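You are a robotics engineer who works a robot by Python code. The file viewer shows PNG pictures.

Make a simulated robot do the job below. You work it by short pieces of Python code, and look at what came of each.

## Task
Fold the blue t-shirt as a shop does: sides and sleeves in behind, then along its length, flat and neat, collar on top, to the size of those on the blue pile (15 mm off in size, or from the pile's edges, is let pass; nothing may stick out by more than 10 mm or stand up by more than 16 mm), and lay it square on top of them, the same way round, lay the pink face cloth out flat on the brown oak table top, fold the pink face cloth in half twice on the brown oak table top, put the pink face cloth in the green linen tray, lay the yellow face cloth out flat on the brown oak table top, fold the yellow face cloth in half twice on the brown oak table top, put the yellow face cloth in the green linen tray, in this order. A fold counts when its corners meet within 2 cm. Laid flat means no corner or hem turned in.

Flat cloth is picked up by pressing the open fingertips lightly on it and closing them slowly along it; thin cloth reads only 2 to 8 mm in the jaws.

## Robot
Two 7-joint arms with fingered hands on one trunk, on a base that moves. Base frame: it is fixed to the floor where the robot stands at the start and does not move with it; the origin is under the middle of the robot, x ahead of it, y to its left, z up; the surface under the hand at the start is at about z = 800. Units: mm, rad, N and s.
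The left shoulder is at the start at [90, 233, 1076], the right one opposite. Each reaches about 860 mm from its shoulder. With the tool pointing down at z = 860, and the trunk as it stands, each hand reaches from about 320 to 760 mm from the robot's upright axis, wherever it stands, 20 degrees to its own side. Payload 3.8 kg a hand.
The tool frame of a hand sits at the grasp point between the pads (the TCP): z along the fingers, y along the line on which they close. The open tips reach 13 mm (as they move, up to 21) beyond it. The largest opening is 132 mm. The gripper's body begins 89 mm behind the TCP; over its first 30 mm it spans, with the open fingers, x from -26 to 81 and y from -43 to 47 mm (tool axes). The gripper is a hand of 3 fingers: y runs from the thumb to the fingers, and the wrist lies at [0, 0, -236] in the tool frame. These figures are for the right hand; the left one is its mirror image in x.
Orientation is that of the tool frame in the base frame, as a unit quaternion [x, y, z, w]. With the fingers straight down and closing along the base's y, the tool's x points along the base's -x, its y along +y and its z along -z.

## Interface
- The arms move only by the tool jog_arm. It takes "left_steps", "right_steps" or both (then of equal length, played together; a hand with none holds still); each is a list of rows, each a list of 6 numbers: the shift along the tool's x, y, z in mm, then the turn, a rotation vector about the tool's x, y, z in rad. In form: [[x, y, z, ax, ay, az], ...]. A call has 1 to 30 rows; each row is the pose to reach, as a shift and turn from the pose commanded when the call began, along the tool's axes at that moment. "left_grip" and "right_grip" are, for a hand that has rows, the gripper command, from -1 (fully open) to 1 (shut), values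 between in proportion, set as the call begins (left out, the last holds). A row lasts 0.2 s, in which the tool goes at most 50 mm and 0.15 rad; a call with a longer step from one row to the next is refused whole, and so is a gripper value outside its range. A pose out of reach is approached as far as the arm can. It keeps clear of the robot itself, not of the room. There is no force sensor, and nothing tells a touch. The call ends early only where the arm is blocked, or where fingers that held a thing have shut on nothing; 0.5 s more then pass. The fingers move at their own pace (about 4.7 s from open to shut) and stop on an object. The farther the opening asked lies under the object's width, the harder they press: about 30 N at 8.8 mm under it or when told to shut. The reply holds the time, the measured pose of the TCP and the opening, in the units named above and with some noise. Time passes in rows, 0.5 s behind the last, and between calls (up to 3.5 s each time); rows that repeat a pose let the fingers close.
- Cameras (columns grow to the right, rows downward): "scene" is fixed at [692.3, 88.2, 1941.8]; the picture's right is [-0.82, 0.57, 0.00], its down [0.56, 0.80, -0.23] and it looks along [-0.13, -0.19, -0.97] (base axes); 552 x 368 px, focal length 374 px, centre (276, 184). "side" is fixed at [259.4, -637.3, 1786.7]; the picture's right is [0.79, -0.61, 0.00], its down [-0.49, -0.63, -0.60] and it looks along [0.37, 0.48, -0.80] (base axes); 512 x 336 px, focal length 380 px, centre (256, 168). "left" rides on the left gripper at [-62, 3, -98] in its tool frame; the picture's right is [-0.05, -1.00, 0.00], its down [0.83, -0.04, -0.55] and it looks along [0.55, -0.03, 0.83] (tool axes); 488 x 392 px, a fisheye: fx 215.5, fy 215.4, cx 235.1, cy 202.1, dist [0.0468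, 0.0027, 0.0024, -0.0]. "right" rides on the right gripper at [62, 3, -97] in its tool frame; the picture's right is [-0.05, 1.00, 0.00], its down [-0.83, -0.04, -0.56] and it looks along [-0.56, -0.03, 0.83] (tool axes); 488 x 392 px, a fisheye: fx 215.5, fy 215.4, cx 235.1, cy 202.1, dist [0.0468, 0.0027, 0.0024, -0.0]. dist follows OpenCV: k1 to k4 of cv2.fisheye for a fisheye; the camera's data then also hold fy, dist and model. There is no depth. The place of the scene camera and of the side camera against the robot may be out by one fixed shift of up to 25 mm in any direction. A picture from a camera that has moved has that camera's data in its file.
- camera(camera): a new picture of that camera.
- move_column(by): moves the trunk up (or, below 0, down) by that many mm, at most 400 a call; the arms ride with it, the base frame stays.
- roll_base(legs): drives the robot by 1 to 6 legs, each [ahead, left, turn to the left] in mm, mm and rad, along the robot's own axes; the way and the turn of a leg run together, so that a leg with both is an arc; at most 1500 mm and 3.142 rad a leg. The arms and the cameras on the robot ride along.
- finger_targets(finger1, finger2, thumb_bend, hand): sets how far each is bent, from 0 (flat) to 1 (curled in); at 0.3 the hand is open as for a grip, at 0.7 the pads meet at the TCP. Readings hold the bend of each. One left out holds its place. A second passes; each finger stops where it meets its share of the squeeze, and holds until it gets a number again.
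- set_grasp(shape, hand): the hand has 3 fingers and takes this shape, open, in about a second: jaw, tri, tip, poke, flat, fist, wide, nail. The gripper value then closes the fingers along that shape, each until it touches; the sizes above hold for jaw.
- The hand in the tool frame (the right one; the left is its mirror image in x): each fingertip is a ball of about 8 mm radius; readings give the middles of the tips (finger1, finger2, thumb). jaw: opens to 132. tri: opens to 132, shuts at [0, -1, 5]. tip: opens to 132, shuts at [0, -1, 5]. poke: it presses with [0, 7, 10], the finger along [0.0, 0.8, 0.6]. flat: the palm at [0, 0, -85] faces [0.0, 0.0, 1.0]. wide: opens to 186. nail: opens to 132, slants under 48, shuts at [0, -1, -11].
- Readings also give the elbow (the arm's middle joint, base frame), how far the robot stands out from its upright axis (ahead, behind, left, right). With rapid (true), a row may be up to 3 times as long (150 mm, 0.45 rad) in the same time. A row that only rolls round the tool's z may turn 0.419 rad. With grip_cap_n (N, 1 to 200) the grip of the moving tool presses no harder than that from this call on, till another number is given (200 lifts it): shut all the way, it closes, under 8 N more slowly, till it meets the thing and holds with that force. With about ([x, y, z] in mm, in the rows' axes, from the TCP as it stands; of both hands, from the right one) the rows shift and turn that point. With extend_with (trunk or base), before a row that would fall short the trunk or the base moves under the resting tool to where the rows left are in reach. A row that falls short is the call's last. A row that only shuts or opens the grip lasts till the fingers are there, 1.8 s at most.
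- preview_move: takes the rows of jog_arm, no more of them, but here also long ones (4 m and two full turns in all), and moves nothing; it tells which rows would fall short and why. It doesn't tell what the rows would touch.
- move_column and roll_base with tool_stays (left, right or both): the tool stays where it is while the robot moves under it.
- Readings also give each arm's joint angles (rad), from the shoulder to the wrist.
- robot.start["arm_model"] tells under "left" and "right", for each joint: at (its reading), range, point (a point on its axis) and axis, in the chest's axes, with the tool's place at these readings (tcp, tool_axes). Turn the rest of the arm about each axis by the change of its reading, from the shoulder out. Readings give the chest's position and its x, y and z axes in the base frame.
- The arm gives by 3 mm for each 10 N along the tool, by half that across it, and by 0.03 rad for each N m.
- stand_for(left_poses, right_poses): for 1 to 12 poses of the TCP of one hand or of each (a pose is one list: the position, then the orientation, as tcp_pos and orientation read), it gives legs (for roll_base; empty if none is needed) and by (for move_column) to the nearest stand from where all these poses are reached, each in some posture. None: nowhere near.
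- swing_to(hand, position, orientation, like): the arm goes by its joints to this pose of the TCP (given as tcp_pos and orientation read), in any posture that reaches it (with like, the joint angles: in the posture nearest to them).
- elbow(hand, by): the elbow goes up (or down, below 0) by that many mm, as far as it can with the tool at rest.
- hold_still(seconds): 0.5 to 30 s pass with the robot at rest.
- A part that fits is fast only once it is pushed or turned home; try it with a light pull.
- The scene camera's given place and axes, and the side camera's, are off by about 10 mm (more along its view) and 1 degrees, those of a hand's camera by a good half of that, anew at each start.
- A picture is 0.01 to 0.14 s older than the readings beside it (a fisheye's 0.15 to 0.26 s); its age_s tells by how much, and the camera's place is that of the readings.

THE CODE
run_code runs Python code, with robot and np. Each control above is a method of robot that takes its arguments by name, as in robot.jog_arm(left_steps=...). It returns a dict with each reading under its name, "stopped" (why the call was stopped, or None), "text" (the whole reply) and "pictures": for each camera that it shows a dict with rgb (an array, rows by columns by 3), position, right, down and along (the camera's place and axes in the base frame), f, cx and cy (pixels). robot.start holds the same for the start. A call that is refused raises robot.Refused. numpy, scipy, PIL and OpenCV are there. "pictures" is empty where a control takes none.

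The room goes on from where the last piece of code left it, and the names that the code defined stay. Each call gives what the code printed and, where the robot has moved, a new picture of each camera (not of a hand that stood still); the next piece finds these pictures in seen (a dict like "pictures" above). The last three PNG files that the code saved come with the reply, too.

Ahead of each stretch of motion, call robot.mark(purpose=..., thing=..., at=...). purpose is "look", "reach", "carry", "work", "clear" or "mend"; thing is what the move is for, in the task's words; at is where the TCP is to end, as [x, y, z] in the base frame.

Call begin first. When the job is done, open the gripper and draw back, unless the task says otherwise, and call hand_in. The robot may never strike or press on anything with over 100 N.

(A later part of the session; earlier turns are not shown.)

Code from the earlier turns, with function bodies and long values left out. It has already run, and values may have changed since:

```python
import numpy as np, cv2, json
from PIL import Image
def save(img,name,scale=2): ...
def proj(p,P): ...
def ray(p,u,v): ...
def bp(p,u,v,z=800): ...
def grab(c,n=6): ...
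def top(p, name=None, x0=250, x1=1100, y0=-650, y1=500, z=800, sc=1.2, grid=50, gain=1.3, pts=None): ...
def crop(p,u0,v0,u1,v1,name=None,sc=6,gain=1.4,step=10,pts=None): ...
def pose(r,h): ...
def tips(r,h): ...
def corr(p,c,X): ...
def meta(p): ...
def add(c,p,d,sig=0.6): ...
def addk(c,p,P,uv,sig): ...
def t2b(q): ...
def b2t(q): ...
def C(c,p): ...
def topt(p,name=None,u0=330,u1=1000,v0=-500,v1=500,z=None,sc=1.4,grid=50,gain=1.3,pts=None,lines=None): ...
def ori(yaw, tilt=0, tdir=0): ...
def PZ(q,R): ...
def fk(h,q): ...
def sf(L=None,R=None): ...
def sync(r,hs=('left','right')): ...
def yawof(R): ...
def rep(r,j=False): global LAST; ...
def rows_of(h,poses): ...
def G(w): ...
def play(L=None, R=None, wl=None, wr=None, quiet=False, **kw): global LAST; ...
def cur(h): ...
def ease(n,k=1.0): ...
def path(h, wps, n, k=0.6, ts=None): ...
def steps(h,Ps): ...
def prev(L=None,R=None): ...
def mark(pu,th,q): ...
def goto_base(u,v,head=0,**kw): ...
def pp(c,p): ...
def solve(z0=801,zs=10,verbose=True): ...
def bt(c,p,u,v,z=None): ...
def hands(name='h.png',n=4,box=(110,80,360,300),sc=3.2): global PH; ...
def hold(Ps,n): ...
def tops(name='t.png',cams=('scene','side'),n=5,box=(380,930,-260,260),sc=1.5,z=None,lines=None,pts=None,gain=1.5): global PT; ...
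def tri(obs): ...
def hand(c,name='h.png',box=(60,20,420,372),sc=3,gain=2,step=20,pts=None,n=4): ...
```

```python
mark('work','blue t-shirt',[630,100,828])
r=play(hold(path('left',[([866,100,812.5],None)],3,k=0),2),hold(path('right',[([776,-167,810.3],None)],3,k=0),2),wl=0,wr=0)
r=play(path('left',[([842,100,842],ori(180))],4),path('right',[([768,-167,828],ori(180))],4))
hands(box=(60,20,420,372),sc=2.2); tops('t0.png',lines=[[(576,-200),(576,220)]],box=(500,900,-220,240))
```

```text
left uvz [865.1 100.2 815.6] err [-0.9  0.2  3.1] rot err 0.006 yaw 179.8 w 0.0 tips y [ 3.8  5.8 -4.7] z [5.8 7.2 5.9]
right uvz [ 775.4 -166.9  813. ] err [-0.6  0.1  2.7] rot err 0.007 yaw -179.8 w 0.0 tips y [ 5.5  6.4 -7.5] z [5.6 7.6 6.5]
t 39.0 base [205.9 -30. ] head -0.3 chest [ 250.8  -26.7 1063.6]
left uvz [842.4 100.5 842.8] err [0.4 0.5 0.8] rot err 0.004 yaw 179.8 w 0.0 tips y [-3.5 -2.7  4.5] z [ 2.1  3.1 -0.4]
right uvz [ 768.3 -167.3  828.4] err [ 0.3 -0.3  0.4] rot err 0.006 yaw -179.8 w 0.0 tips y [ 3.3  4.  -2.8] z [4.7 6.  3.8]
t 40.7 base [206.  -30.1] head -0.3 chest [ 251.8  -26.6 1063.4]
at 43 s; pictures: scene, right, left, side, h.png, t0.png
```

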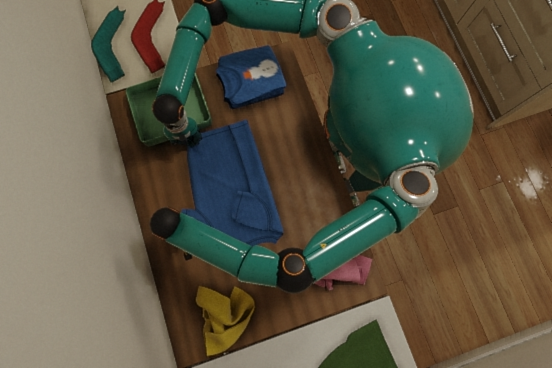

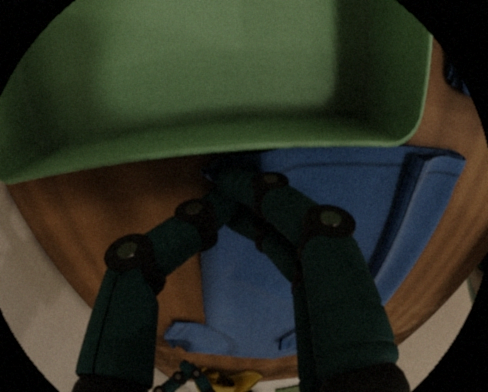

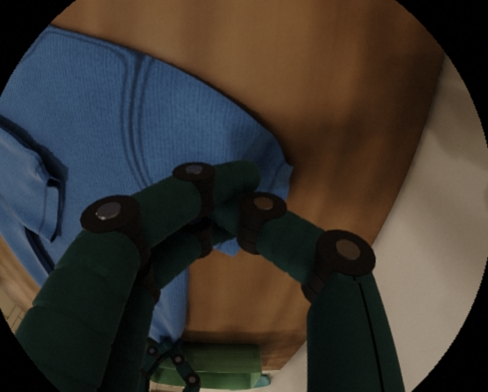

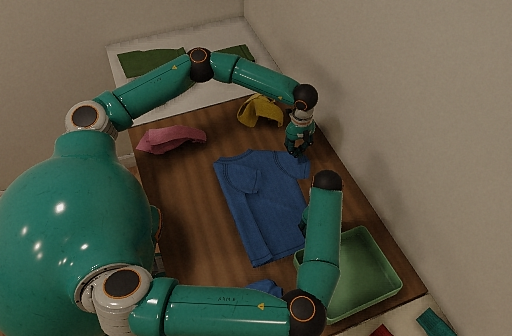

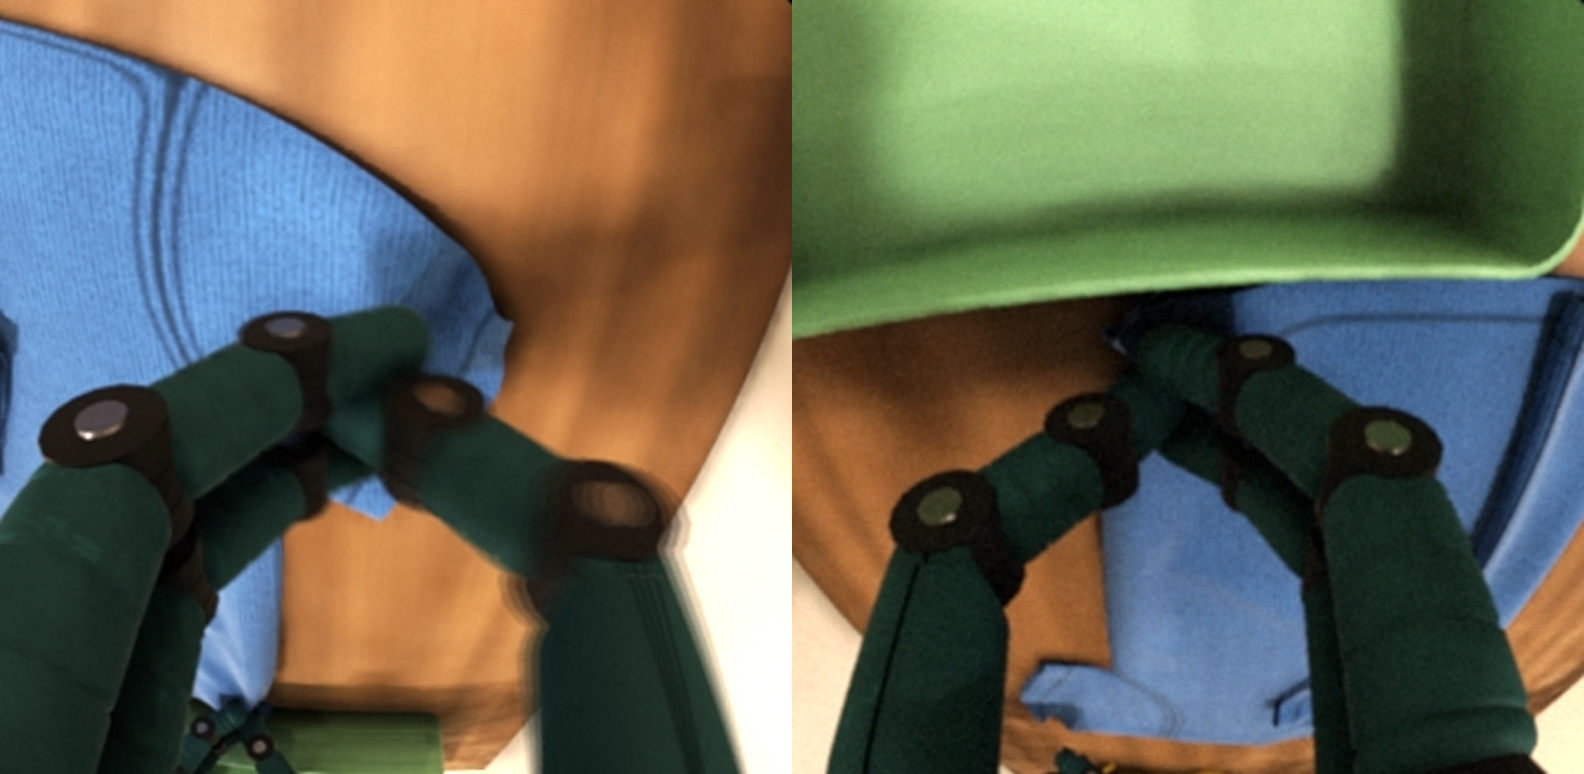

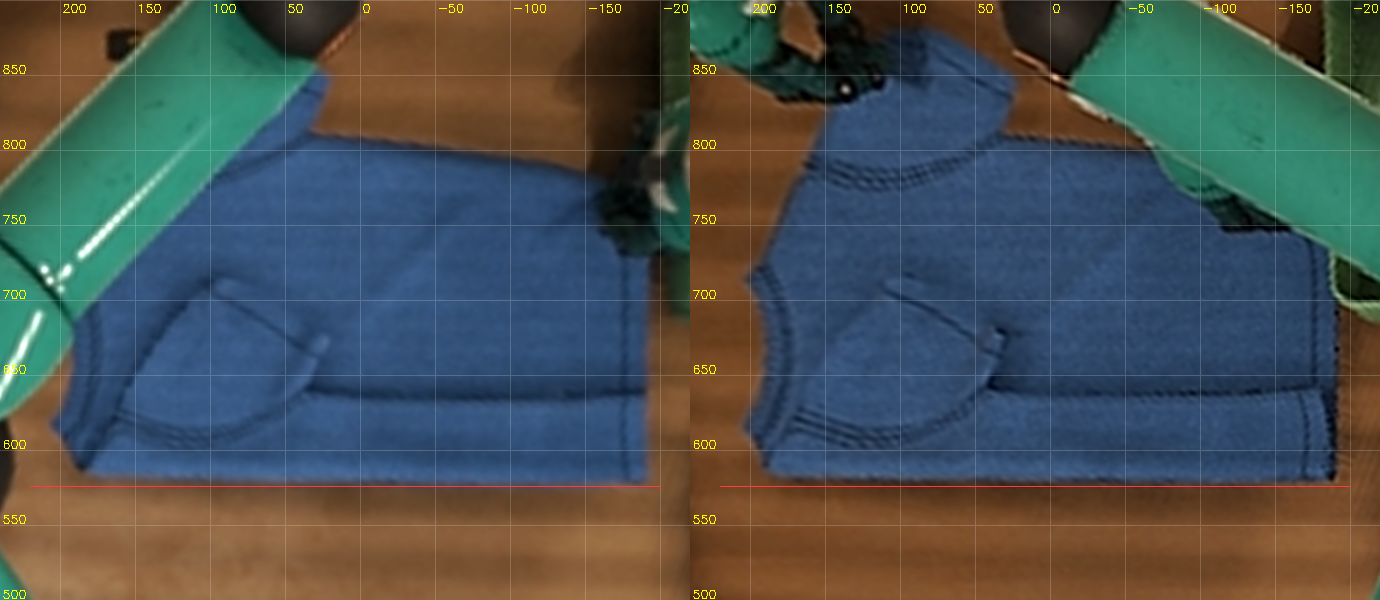

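```python
mark('mend','blue t-shirt',[862,98,813])
r=play(L=hold(path('left',[([858,98,830],None)],5),3),wl=28)
hand('left','h0.png',box=(120,80,340,300),sc=4,step=10)
topt(C('left',PH['left']),'t.png',740,920,10,190,z=803,sc=4,grid=20,gain=2);
```

```text
left uvz [857.5  98.  830.8] err [-0.5 -0.   0.8] rot err 0.004 yaw 179.8 w 28.9 tips y [ 22.6  22.8 -22.9] z [5.4 6.  3.9]
right uvz [ 768.  -167.1  828.5] err [-0.  -0.1  0.5] rot err 0.006 yaw -179.8 w 0.0 tips y [ 3.3  4.  -2.8] z [4.7 6.  3.8]
t 44.8 base [206.  -30.1] head -0.3 chest [ 251.7  -26.7 1063.4]
at 45 s; pictures: scene, left, side, h0.png, t.png
```

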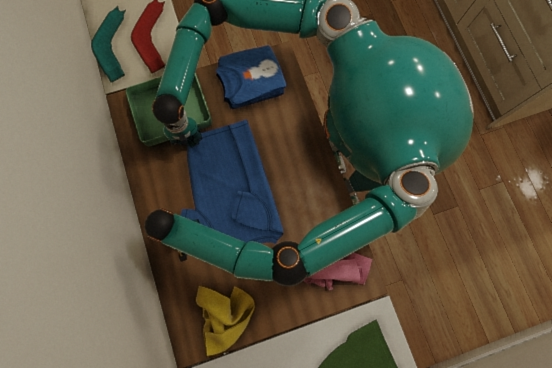

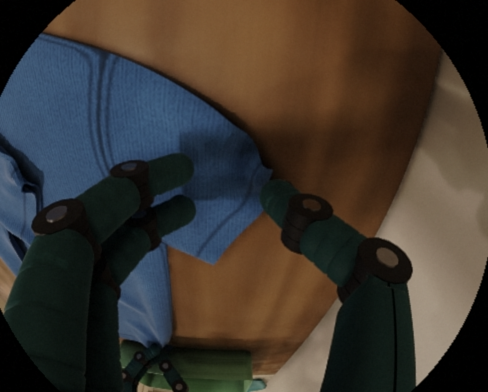

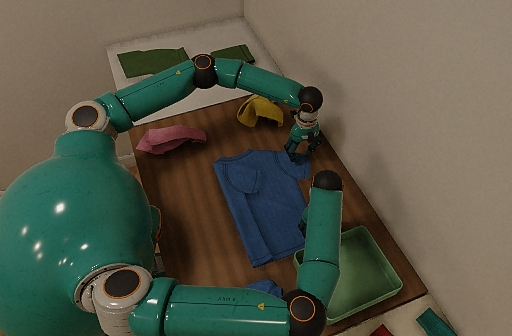

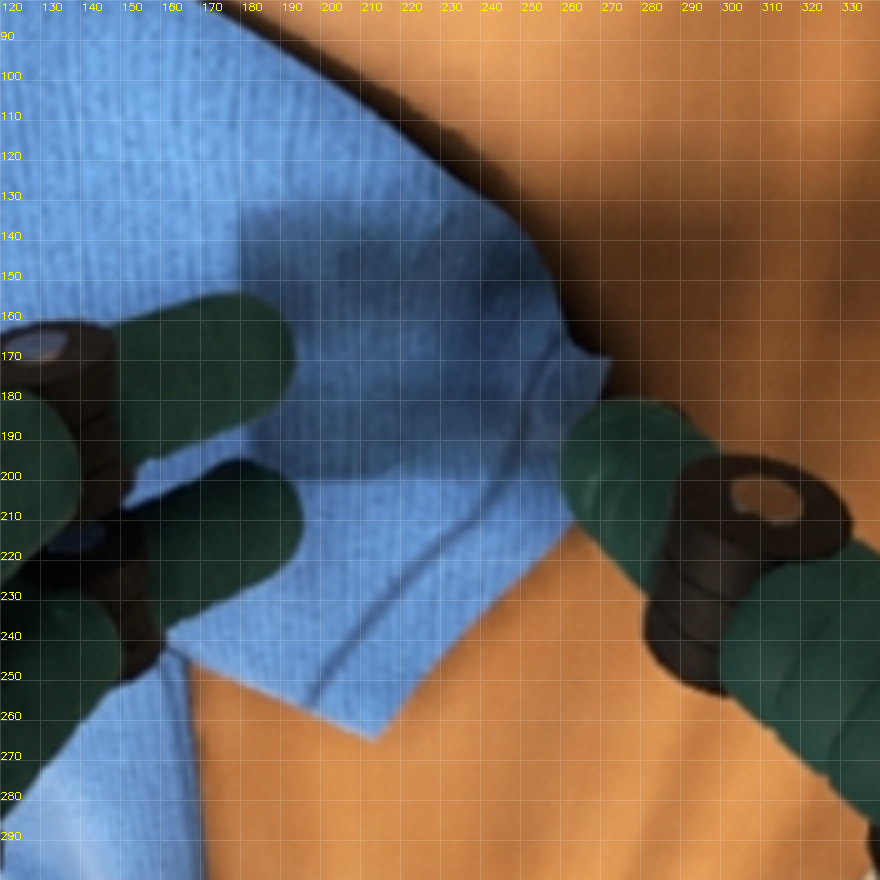

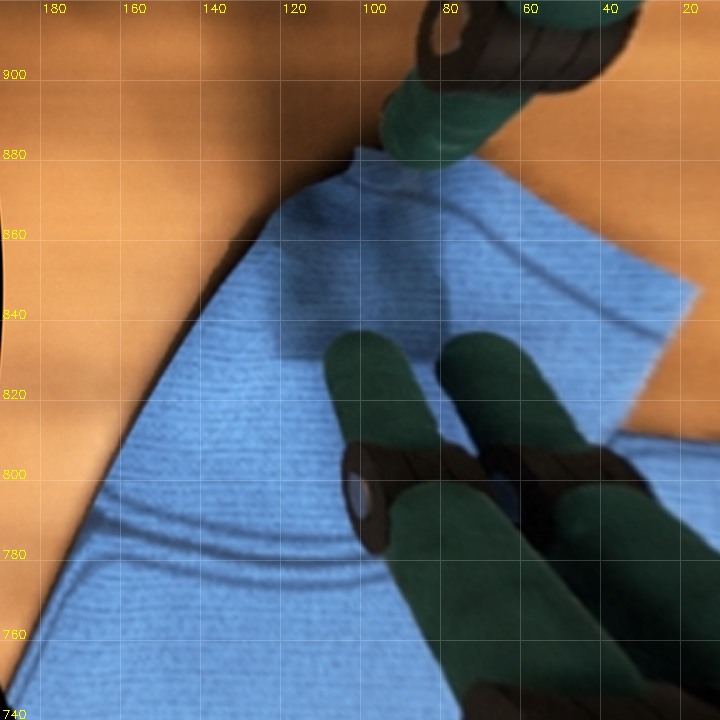

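```python
r=play(L=path('left',[([863,96,813],ori(180,2,180))],4))
r=play(L=hold(path('left',[([851,96,813],None)],4,k=0),2),wl=0)
r=play(L=path('left',[([832,97,840],ori(180))],4))
hands(box=(60,20,420,372),sc=2.2)
```

```text
left uvz [862.4  96.  814.3] err [-0.6  0.   1.3] rot err 0.001 yaw 180.0 w 28.7 tips y [ 22.6  21.7 -22.9] z [5.4 6.2 3.9]
right uvz [ 767.9 -167.2  828.5] err [-0.1 -0.2  0.5] rot err 0.006 yaw -179.8 w 0.0 tips y [ 3.3  4.  -2.8] z [4.7 6.  3.8]
t 45.8 base [206. -30.] head -0.3 chest [ 251.7  -26.9 1063.4]
left uvz [850.4  96.  815.4] err [-0.6 -0.   2.4] rot err 0.003 yaw 179.9 w 0.0 tips y [ 7.2  6.3 -6.3] z [5.9 5.9 5.6]
right uvz [ 767.4 -167.5  828.8] err [-0.6 -0.5  0.8] rot err 0.006 yaw -179.8 w 0.0 tips y [ 3.3  4.  -2.8] z [4.7 6.  3.8]
t 47.4 base [206. -30.] head -0.3 chest [ 251.3  -26.8 1063.4]
left uvz [831.7  97.7 840.5] err [-0.3  0.7  0.5] rot err 0.003 yaw 179.9 w 0.0 tips y [ 6.5  4.3 -4.8] z [6.  5.6 4.8]
right uvz [ 767.6 -167.3  828.8] err [-0.4 -0.3  0.8] rot err 0.006 yaw -179.8 w 0.0 tips y [ 3.3  4.  -2.8] z [4.7 6.  3.8]
t 48.6 base [206.  -30.1] head -0.3 chest [ 251.6  -26.6 1063.4]
at 53 s; pictures: scene, left, side, h.png
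```

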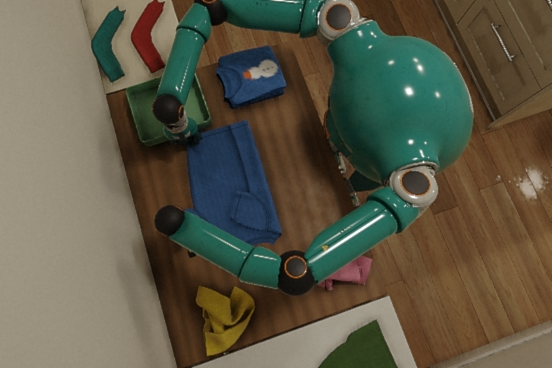

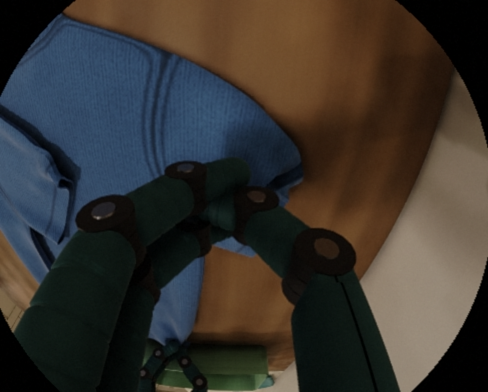

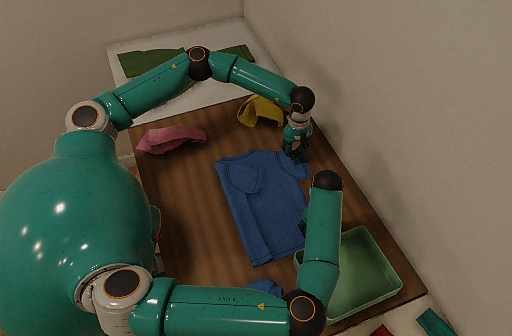

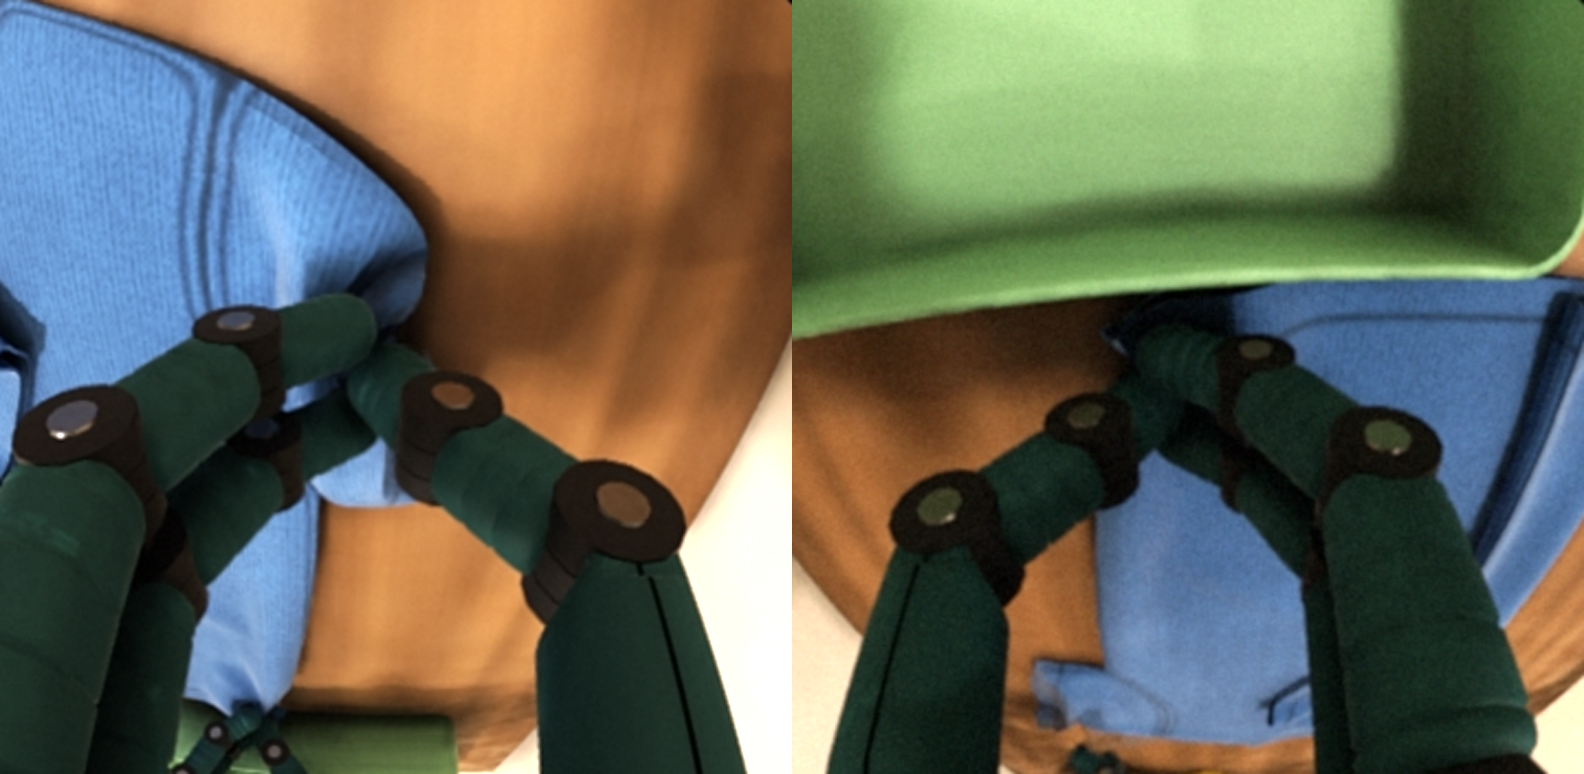

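```python
r=robot.set_grasp(shape='tri',hand='left'); rep(r); print(r['left_fingertips'],r['right_fingertips'])
r=play(L=hold(path('left',[([850,96,832],None)],6),11),wl=30); print(r['left_fingertips'])
hand('left','h0.png',box=(120,80,340,300),sc=4,step=10)
topt(C('left',PH['left']),'t.png',740,920,10,190,z=803,sc=4,grid=20,gain=2);
tops('t0.png',lines=[[(576,-200),(576,220)]],box=(500,900,-220,240))
```

```text
left uvz [831.7  97.4 840.1] err [-0.3  0.4  0.1] rot err 0.003 yaw 179.9 w 123.1 tips y [ 69.5  72.4 -76.2] z [9.5 7.  3.1]
right uvz [ 767.7 -167.4  828.7] err [-0.3 -0.4  0.7] rot err 0.006 yaw -179.8 w 0.0 tips y [ 3.3  4.  -2.8] z [4.7 6.  3.8]
t 55.6 base [206.  -30.1] head -0.3 chest [ 251.7  -26.7 1063.4]
[[-12.6, 69.5, 9.5], [11.7, 72.4, 7.0], [1.0, -76.2, 3.1]] [[11.5, 3.3, 4.7], [-12.7, 4.0, 6.0], [0.0, -2.8, 3.8]]
left uvz [850.2  96.4 832.9] err [0.2 0.4 0.9] rot err 0.003 yaw 179.9 w 28.9 tips y [ 22.2  23.4 -22.7] z [4.5 5.3 3.6]
right uvz [ 767.7 -167.4  828.7] err [-0.3 -0.4  0.7] rot err 0.006 yaw -179.8 w 0.0 tips y [ 3.3  4.  -2.8] z [4.7 6.  3.8]
t 59.4 base [206.  -30.1] head -0.3 chest [ 251.7  -26.7 1063.4]
[[-11.8, 22.2, 4.5], [11.7, 23.4, 5.3], [0.6, -22.7, 3.6]]
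at 59 s; pictures: scene, left, side, h0.png, t.png, t0.png
```

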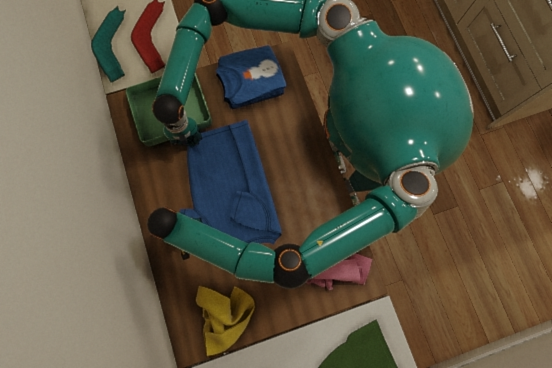

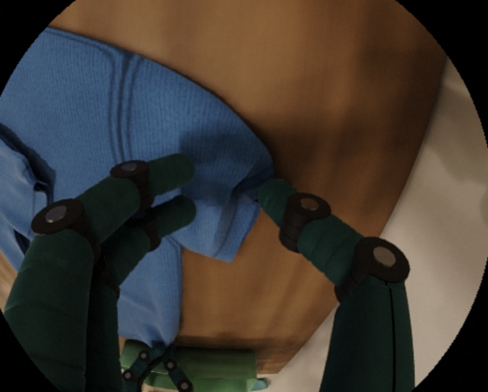

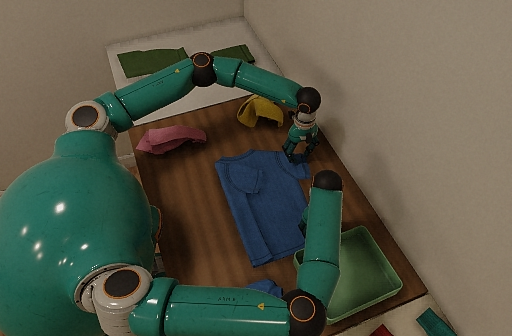

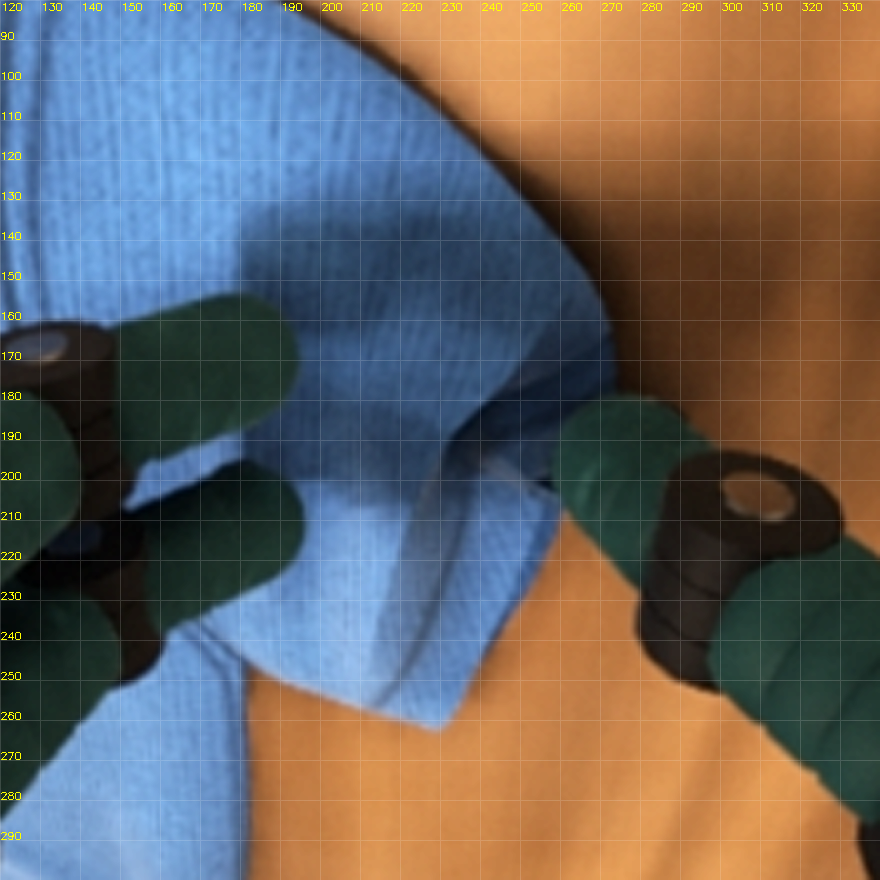

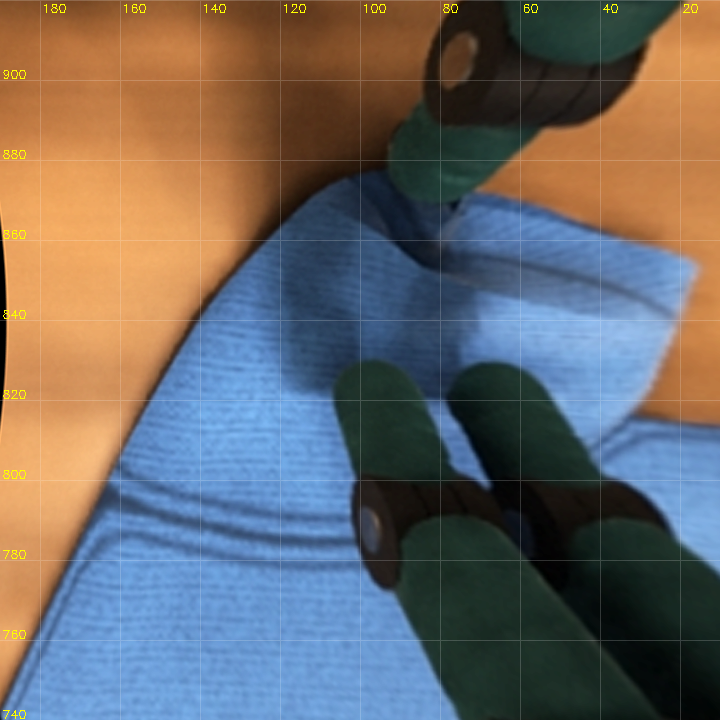

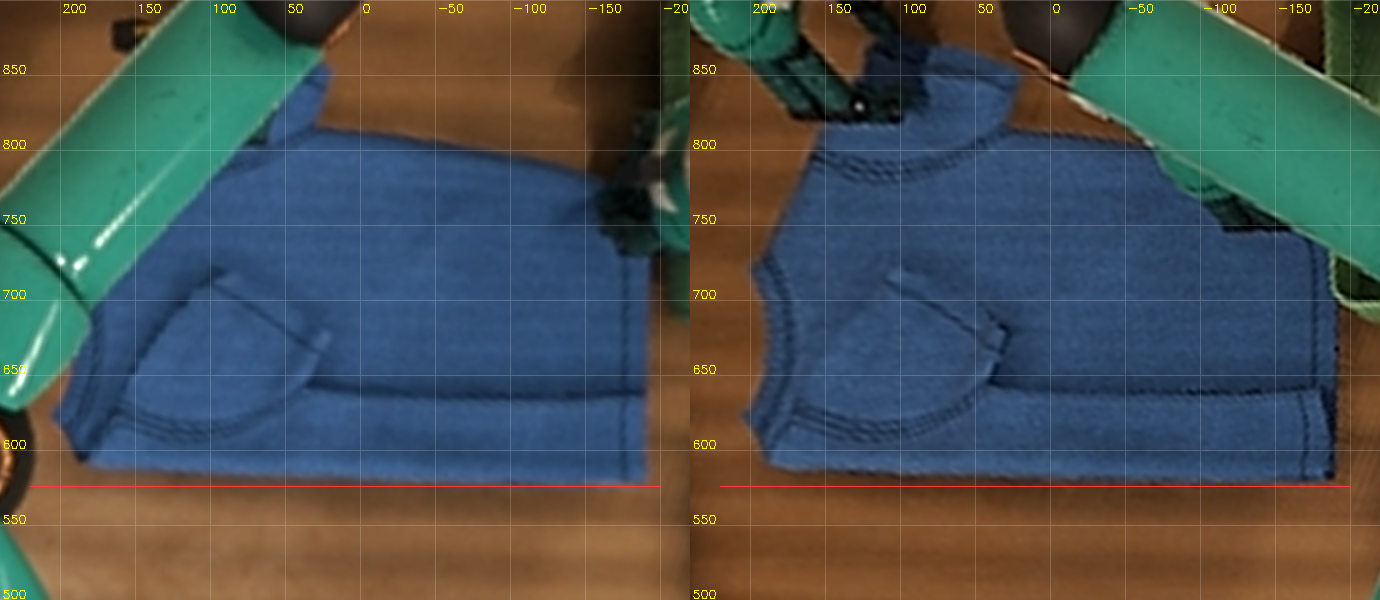

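```python
r=play(L=path('left',[([858,97,813.5],ori(180,2,180))],4))
Rr=ori(180,2,180)
L=[(np.array([858-d,97,813.5]),Rr) for d in(6,10,12,13,13,13)]
r=play(L=L,wl=0,grip_cap_n=8)
hand('left','h0.png',box=(120,80,340,300),sc=4,step=0)
```

```text
left uvz [858.2  97.3 814.5] err [0.2 0.3 1. ] rot err 0.003 yaw -179.9 w 28.9 tips y [ 22.7  23.4 -22.7] z [5.7 5.3 3.6]
right uvz [ 767.6 -167.4  828.7] err [-0.4 -0.4  0.7] rot err 0.006 yaw -179.8 w 0.0 tips y [ 3.3  4.  -2.8] z [4.7 6.  3.8]
t 60.5 base [206. -30.] head -0.3 chest [ 251.7  -26.8 1063.4]
left uvz [844.7  97.  815.5] err [-0.3  0.   2. ] rot err 0.002 yaw 180.0 w 0.0 tips y [ 7.   8.6 -8.2] z [6.3 6.9 5.4]
right uvz [ 767.4 -167.4  828.7] err [-0.6 -0.4  0.7] rot err 0.006 yaw -179.8 w 0.0 tips y [ 3.3  4.  -2.8] z [4.7 6.  3.8]
t 62.4 base [206. -30.] head -0.3 chest [ 251.3  -26.8 1063.4]
at 64 s; pictures: scene, left, side, h0.png
```

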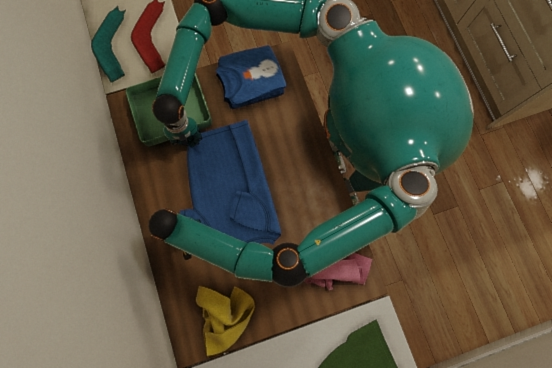

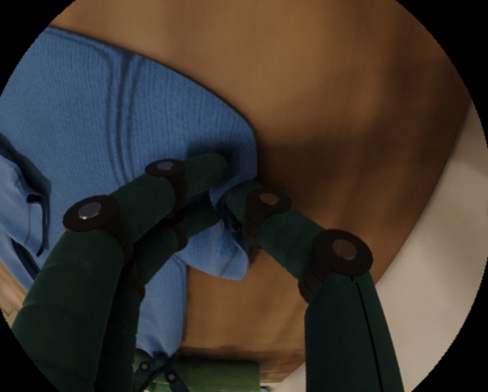

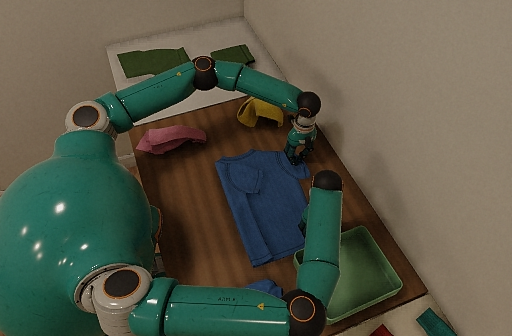

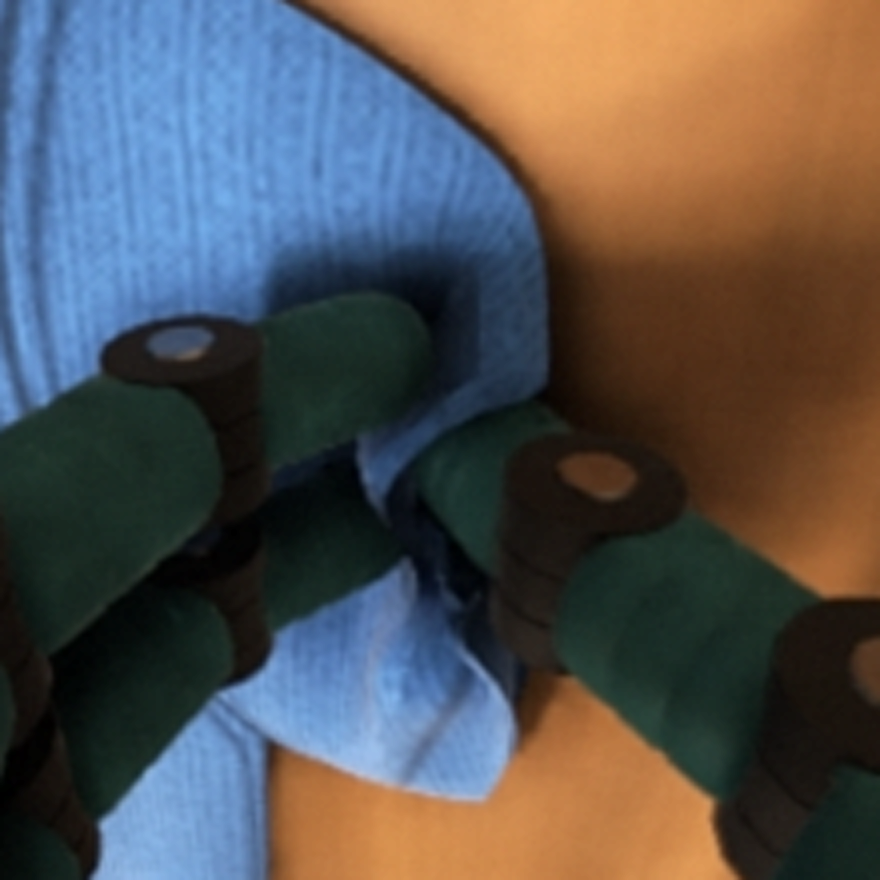

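```python
mark('work','blue t-shirt',[679,97,829])
L=path('left',[([800,97,860],ori(180)),([752,98,880],None),([708,98,858],ori(180,8,0)),([680,97,829],ori(180,16,0))],15,ts=[0,1.3,2.3,3.2,4])
R=path('right',[([760,-167,832],ori(180)),([748,-167,836],None),([736,-167,831],ori(180,8,0)),([728,-167,823],ori(180,16,0))],15,ts=[0,1.3,2.3,3.2,4])
r=play(L,R)
hands(box=(60,20,420,372),sc=2.2); tops('t0.png',lines=[[(578,-190),(589,190)],[(745,-190),(756,190)]],box=(500,900,-220,240))
```

```text
left uvz [679.9  96.8 829.3] err [-0.1 -0.2  0.3] rot err 0.005 yaw 179.9 w 0.0 tips y [ 7.4  9.6 -6.7] z [6.6 6.8 6.2]
right uvz [ 727.5 -166.7  823.6] err [-0.5  0.3  0.6] rot err 0.003 yaw -179.9 w 0.0 tips y [ 3.3  4.  -2.8] z [4.7 6.  3.8]
t 67.8 base [206. -30.] head -0.3 chest [ 251.9  -26.8 1062.7]
at 68 s; pictures: scene, right, left, side, h.png, t0.png
```

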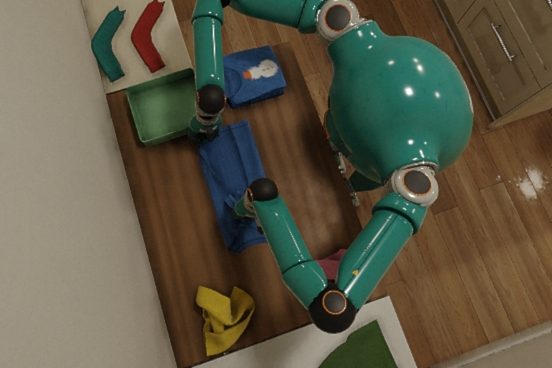

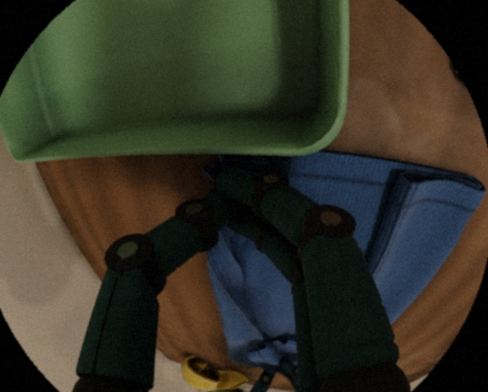

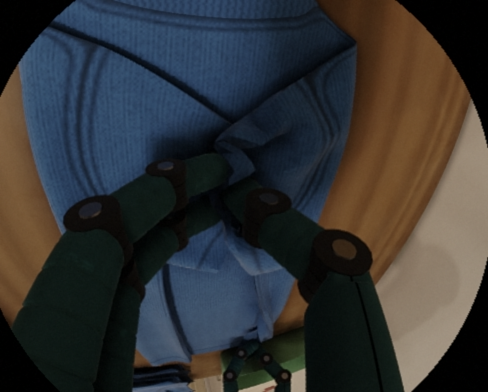

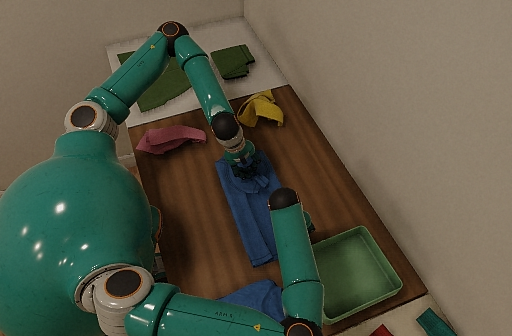

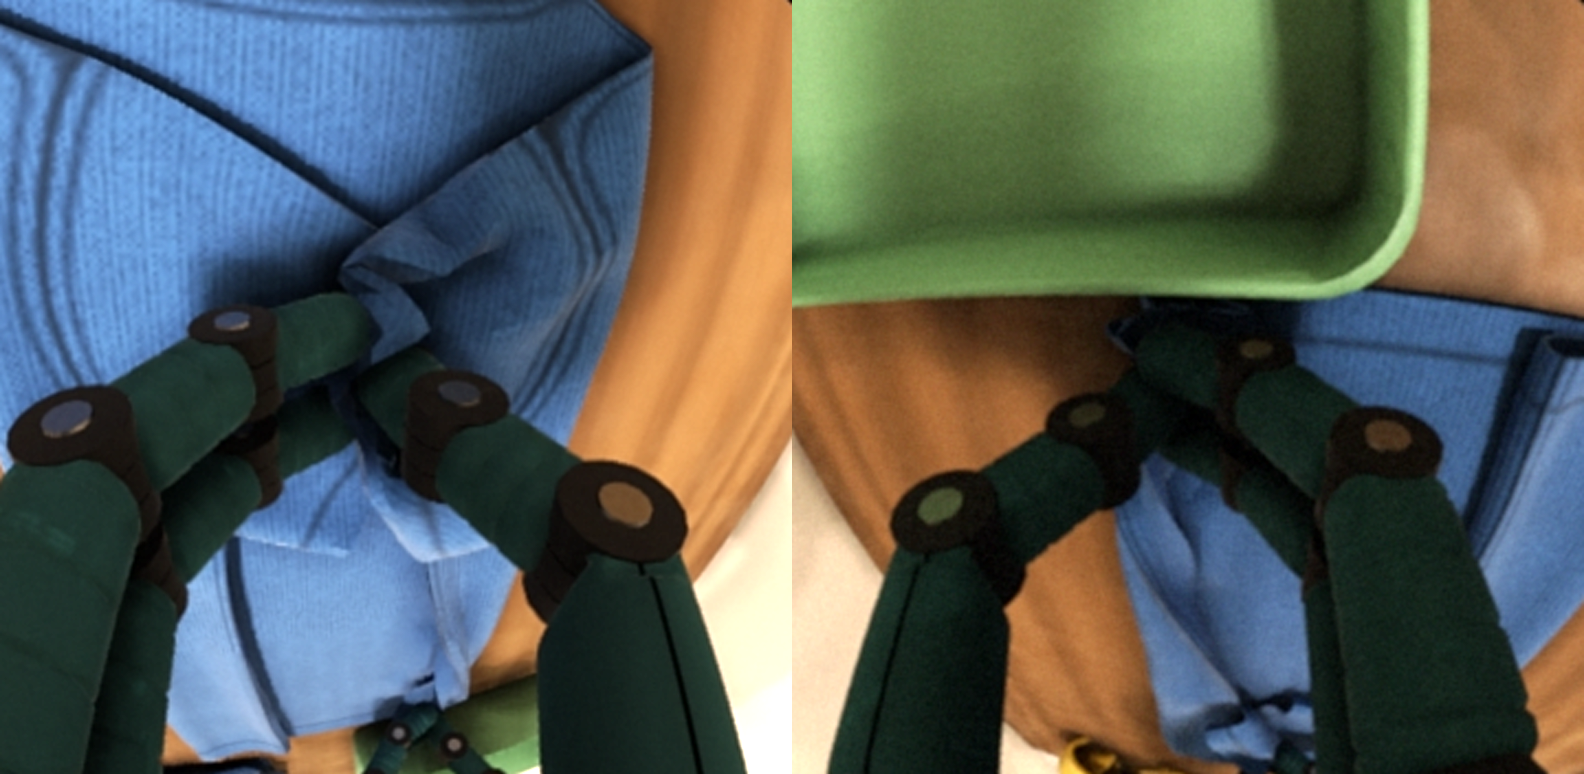

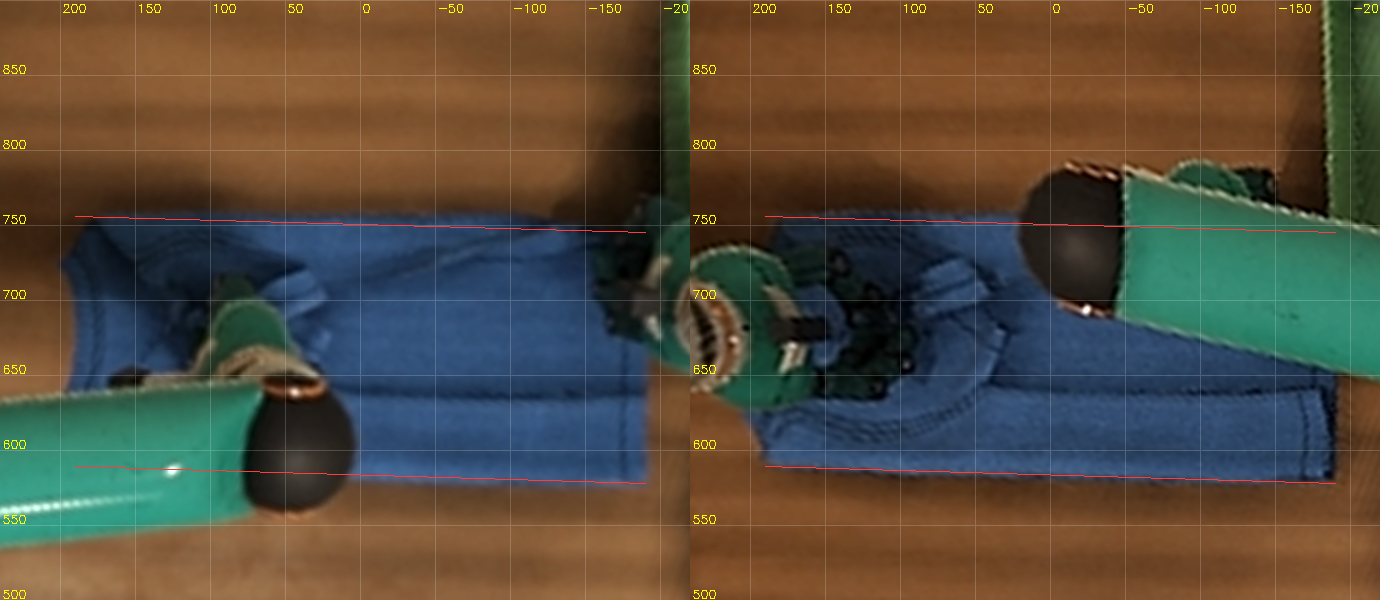

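```python
PH={c:grab(c,10) for c in('left','right')}
crop(PH['right'],170,130,330,392,'a.png',sc=4.5,gain=3.5,step=0)
crop(PH['left'],190,230,320,392,'b.png',sc=7,gain=2,step=0)
crop(grab('scene',10),180,110,270,260,'c.png',sc=8,gain=2,step=0);
```

```text
at 68 s; pictures: a.png, b.png, c.png
```

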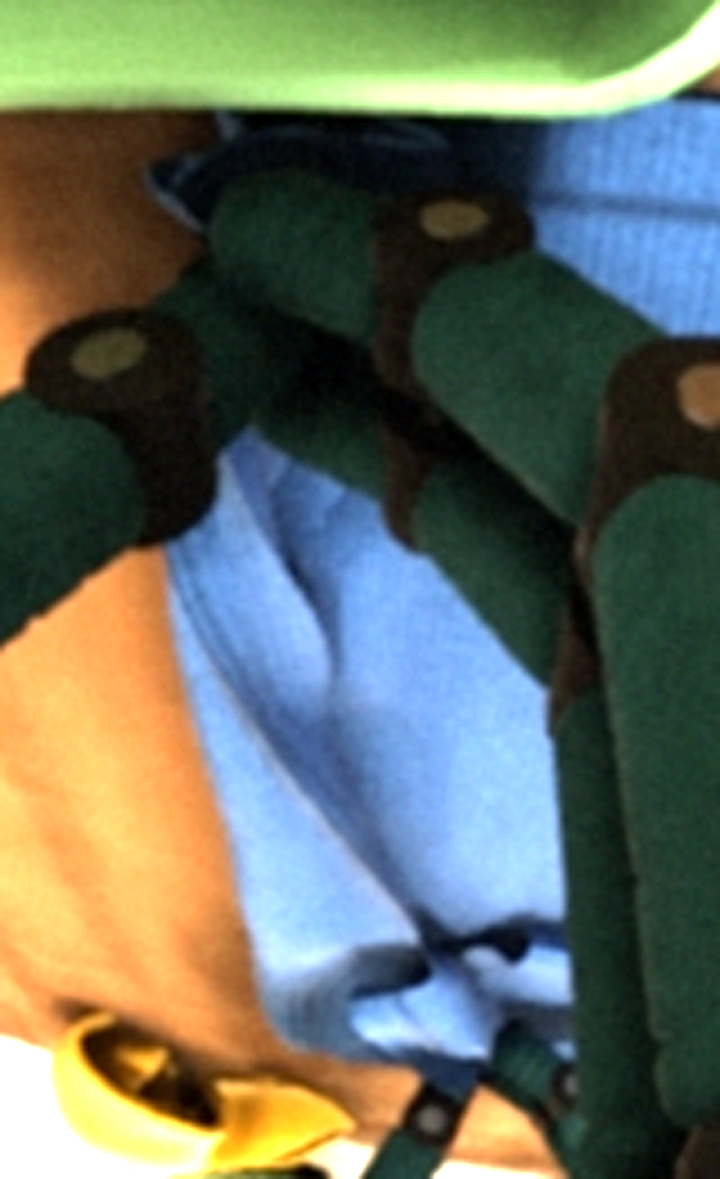

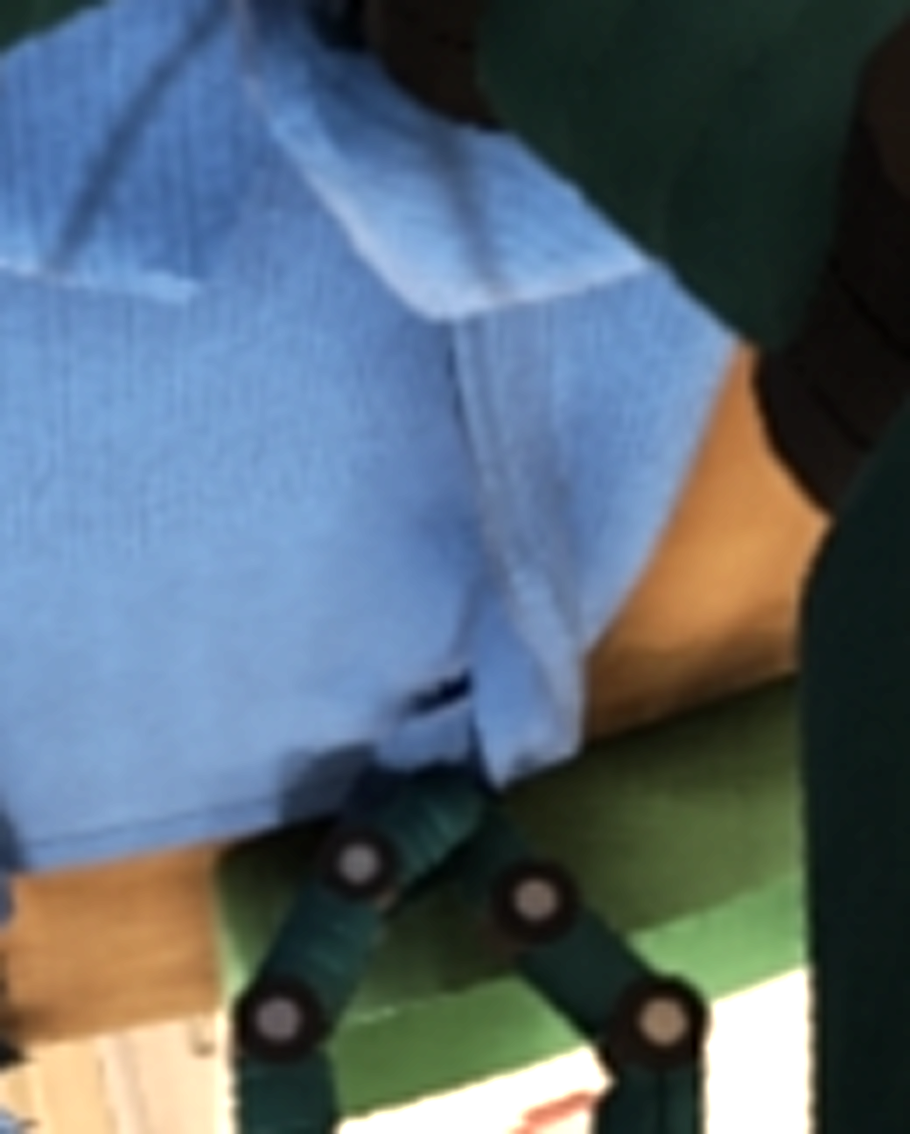

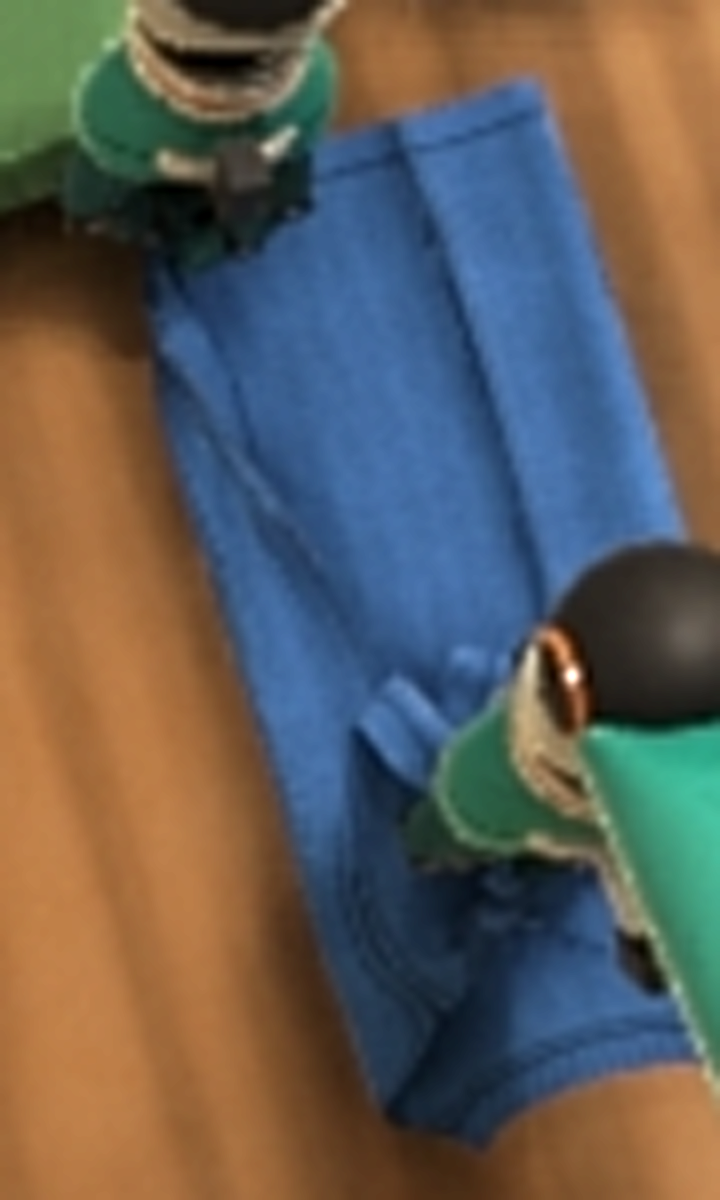

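```python
r=play(path('left',[([673,97,829],None)],2),path('right',[([725,-167,825],None)],2),quiet=True)
mark('clear','blue t-shirt',[660,97,830])
r=play(hold(path('left',[([661,97,830],ori(180,6,0))],6,k=0),1),hold(path('right',[([725,-167,827],ori(180,4,0))],6,k=0),1),wl=32,wr=36)
hands(box=(60,20,420,372),sc=2.2); tops('t0.png',lines=[[(578,-190),(589,190)],[(745,-190),(756,190)]],box=(500,900,-220,240))
crop(PH['right'],150,130,330,392,'a.png',sc=4,gain=3.5,step=0);
```

```text
left uvz [661.   97.1 830.9] err [-0.   0.1  0.9] rot err 0.004 yaw 179.9 w 31.7 tips y [ 24.2  24.4 -24.8] z [4.2 4.9 3.5]
right uvz [ 724.8 -166.8  827.5] err [-0.2  0.2  0.5] rot err 0.002 yaw -179.9 w 36.5 tips y [ 25.9  26.4 -26.6] z [4.9 4.5 3.6]
t 70.3 base [206. -30.] head -0.3 chest [ 251.9  -26.8 1062.7]
at 70 s; pictures: scene, right, left, side, h.png, t0.png, a.png
```

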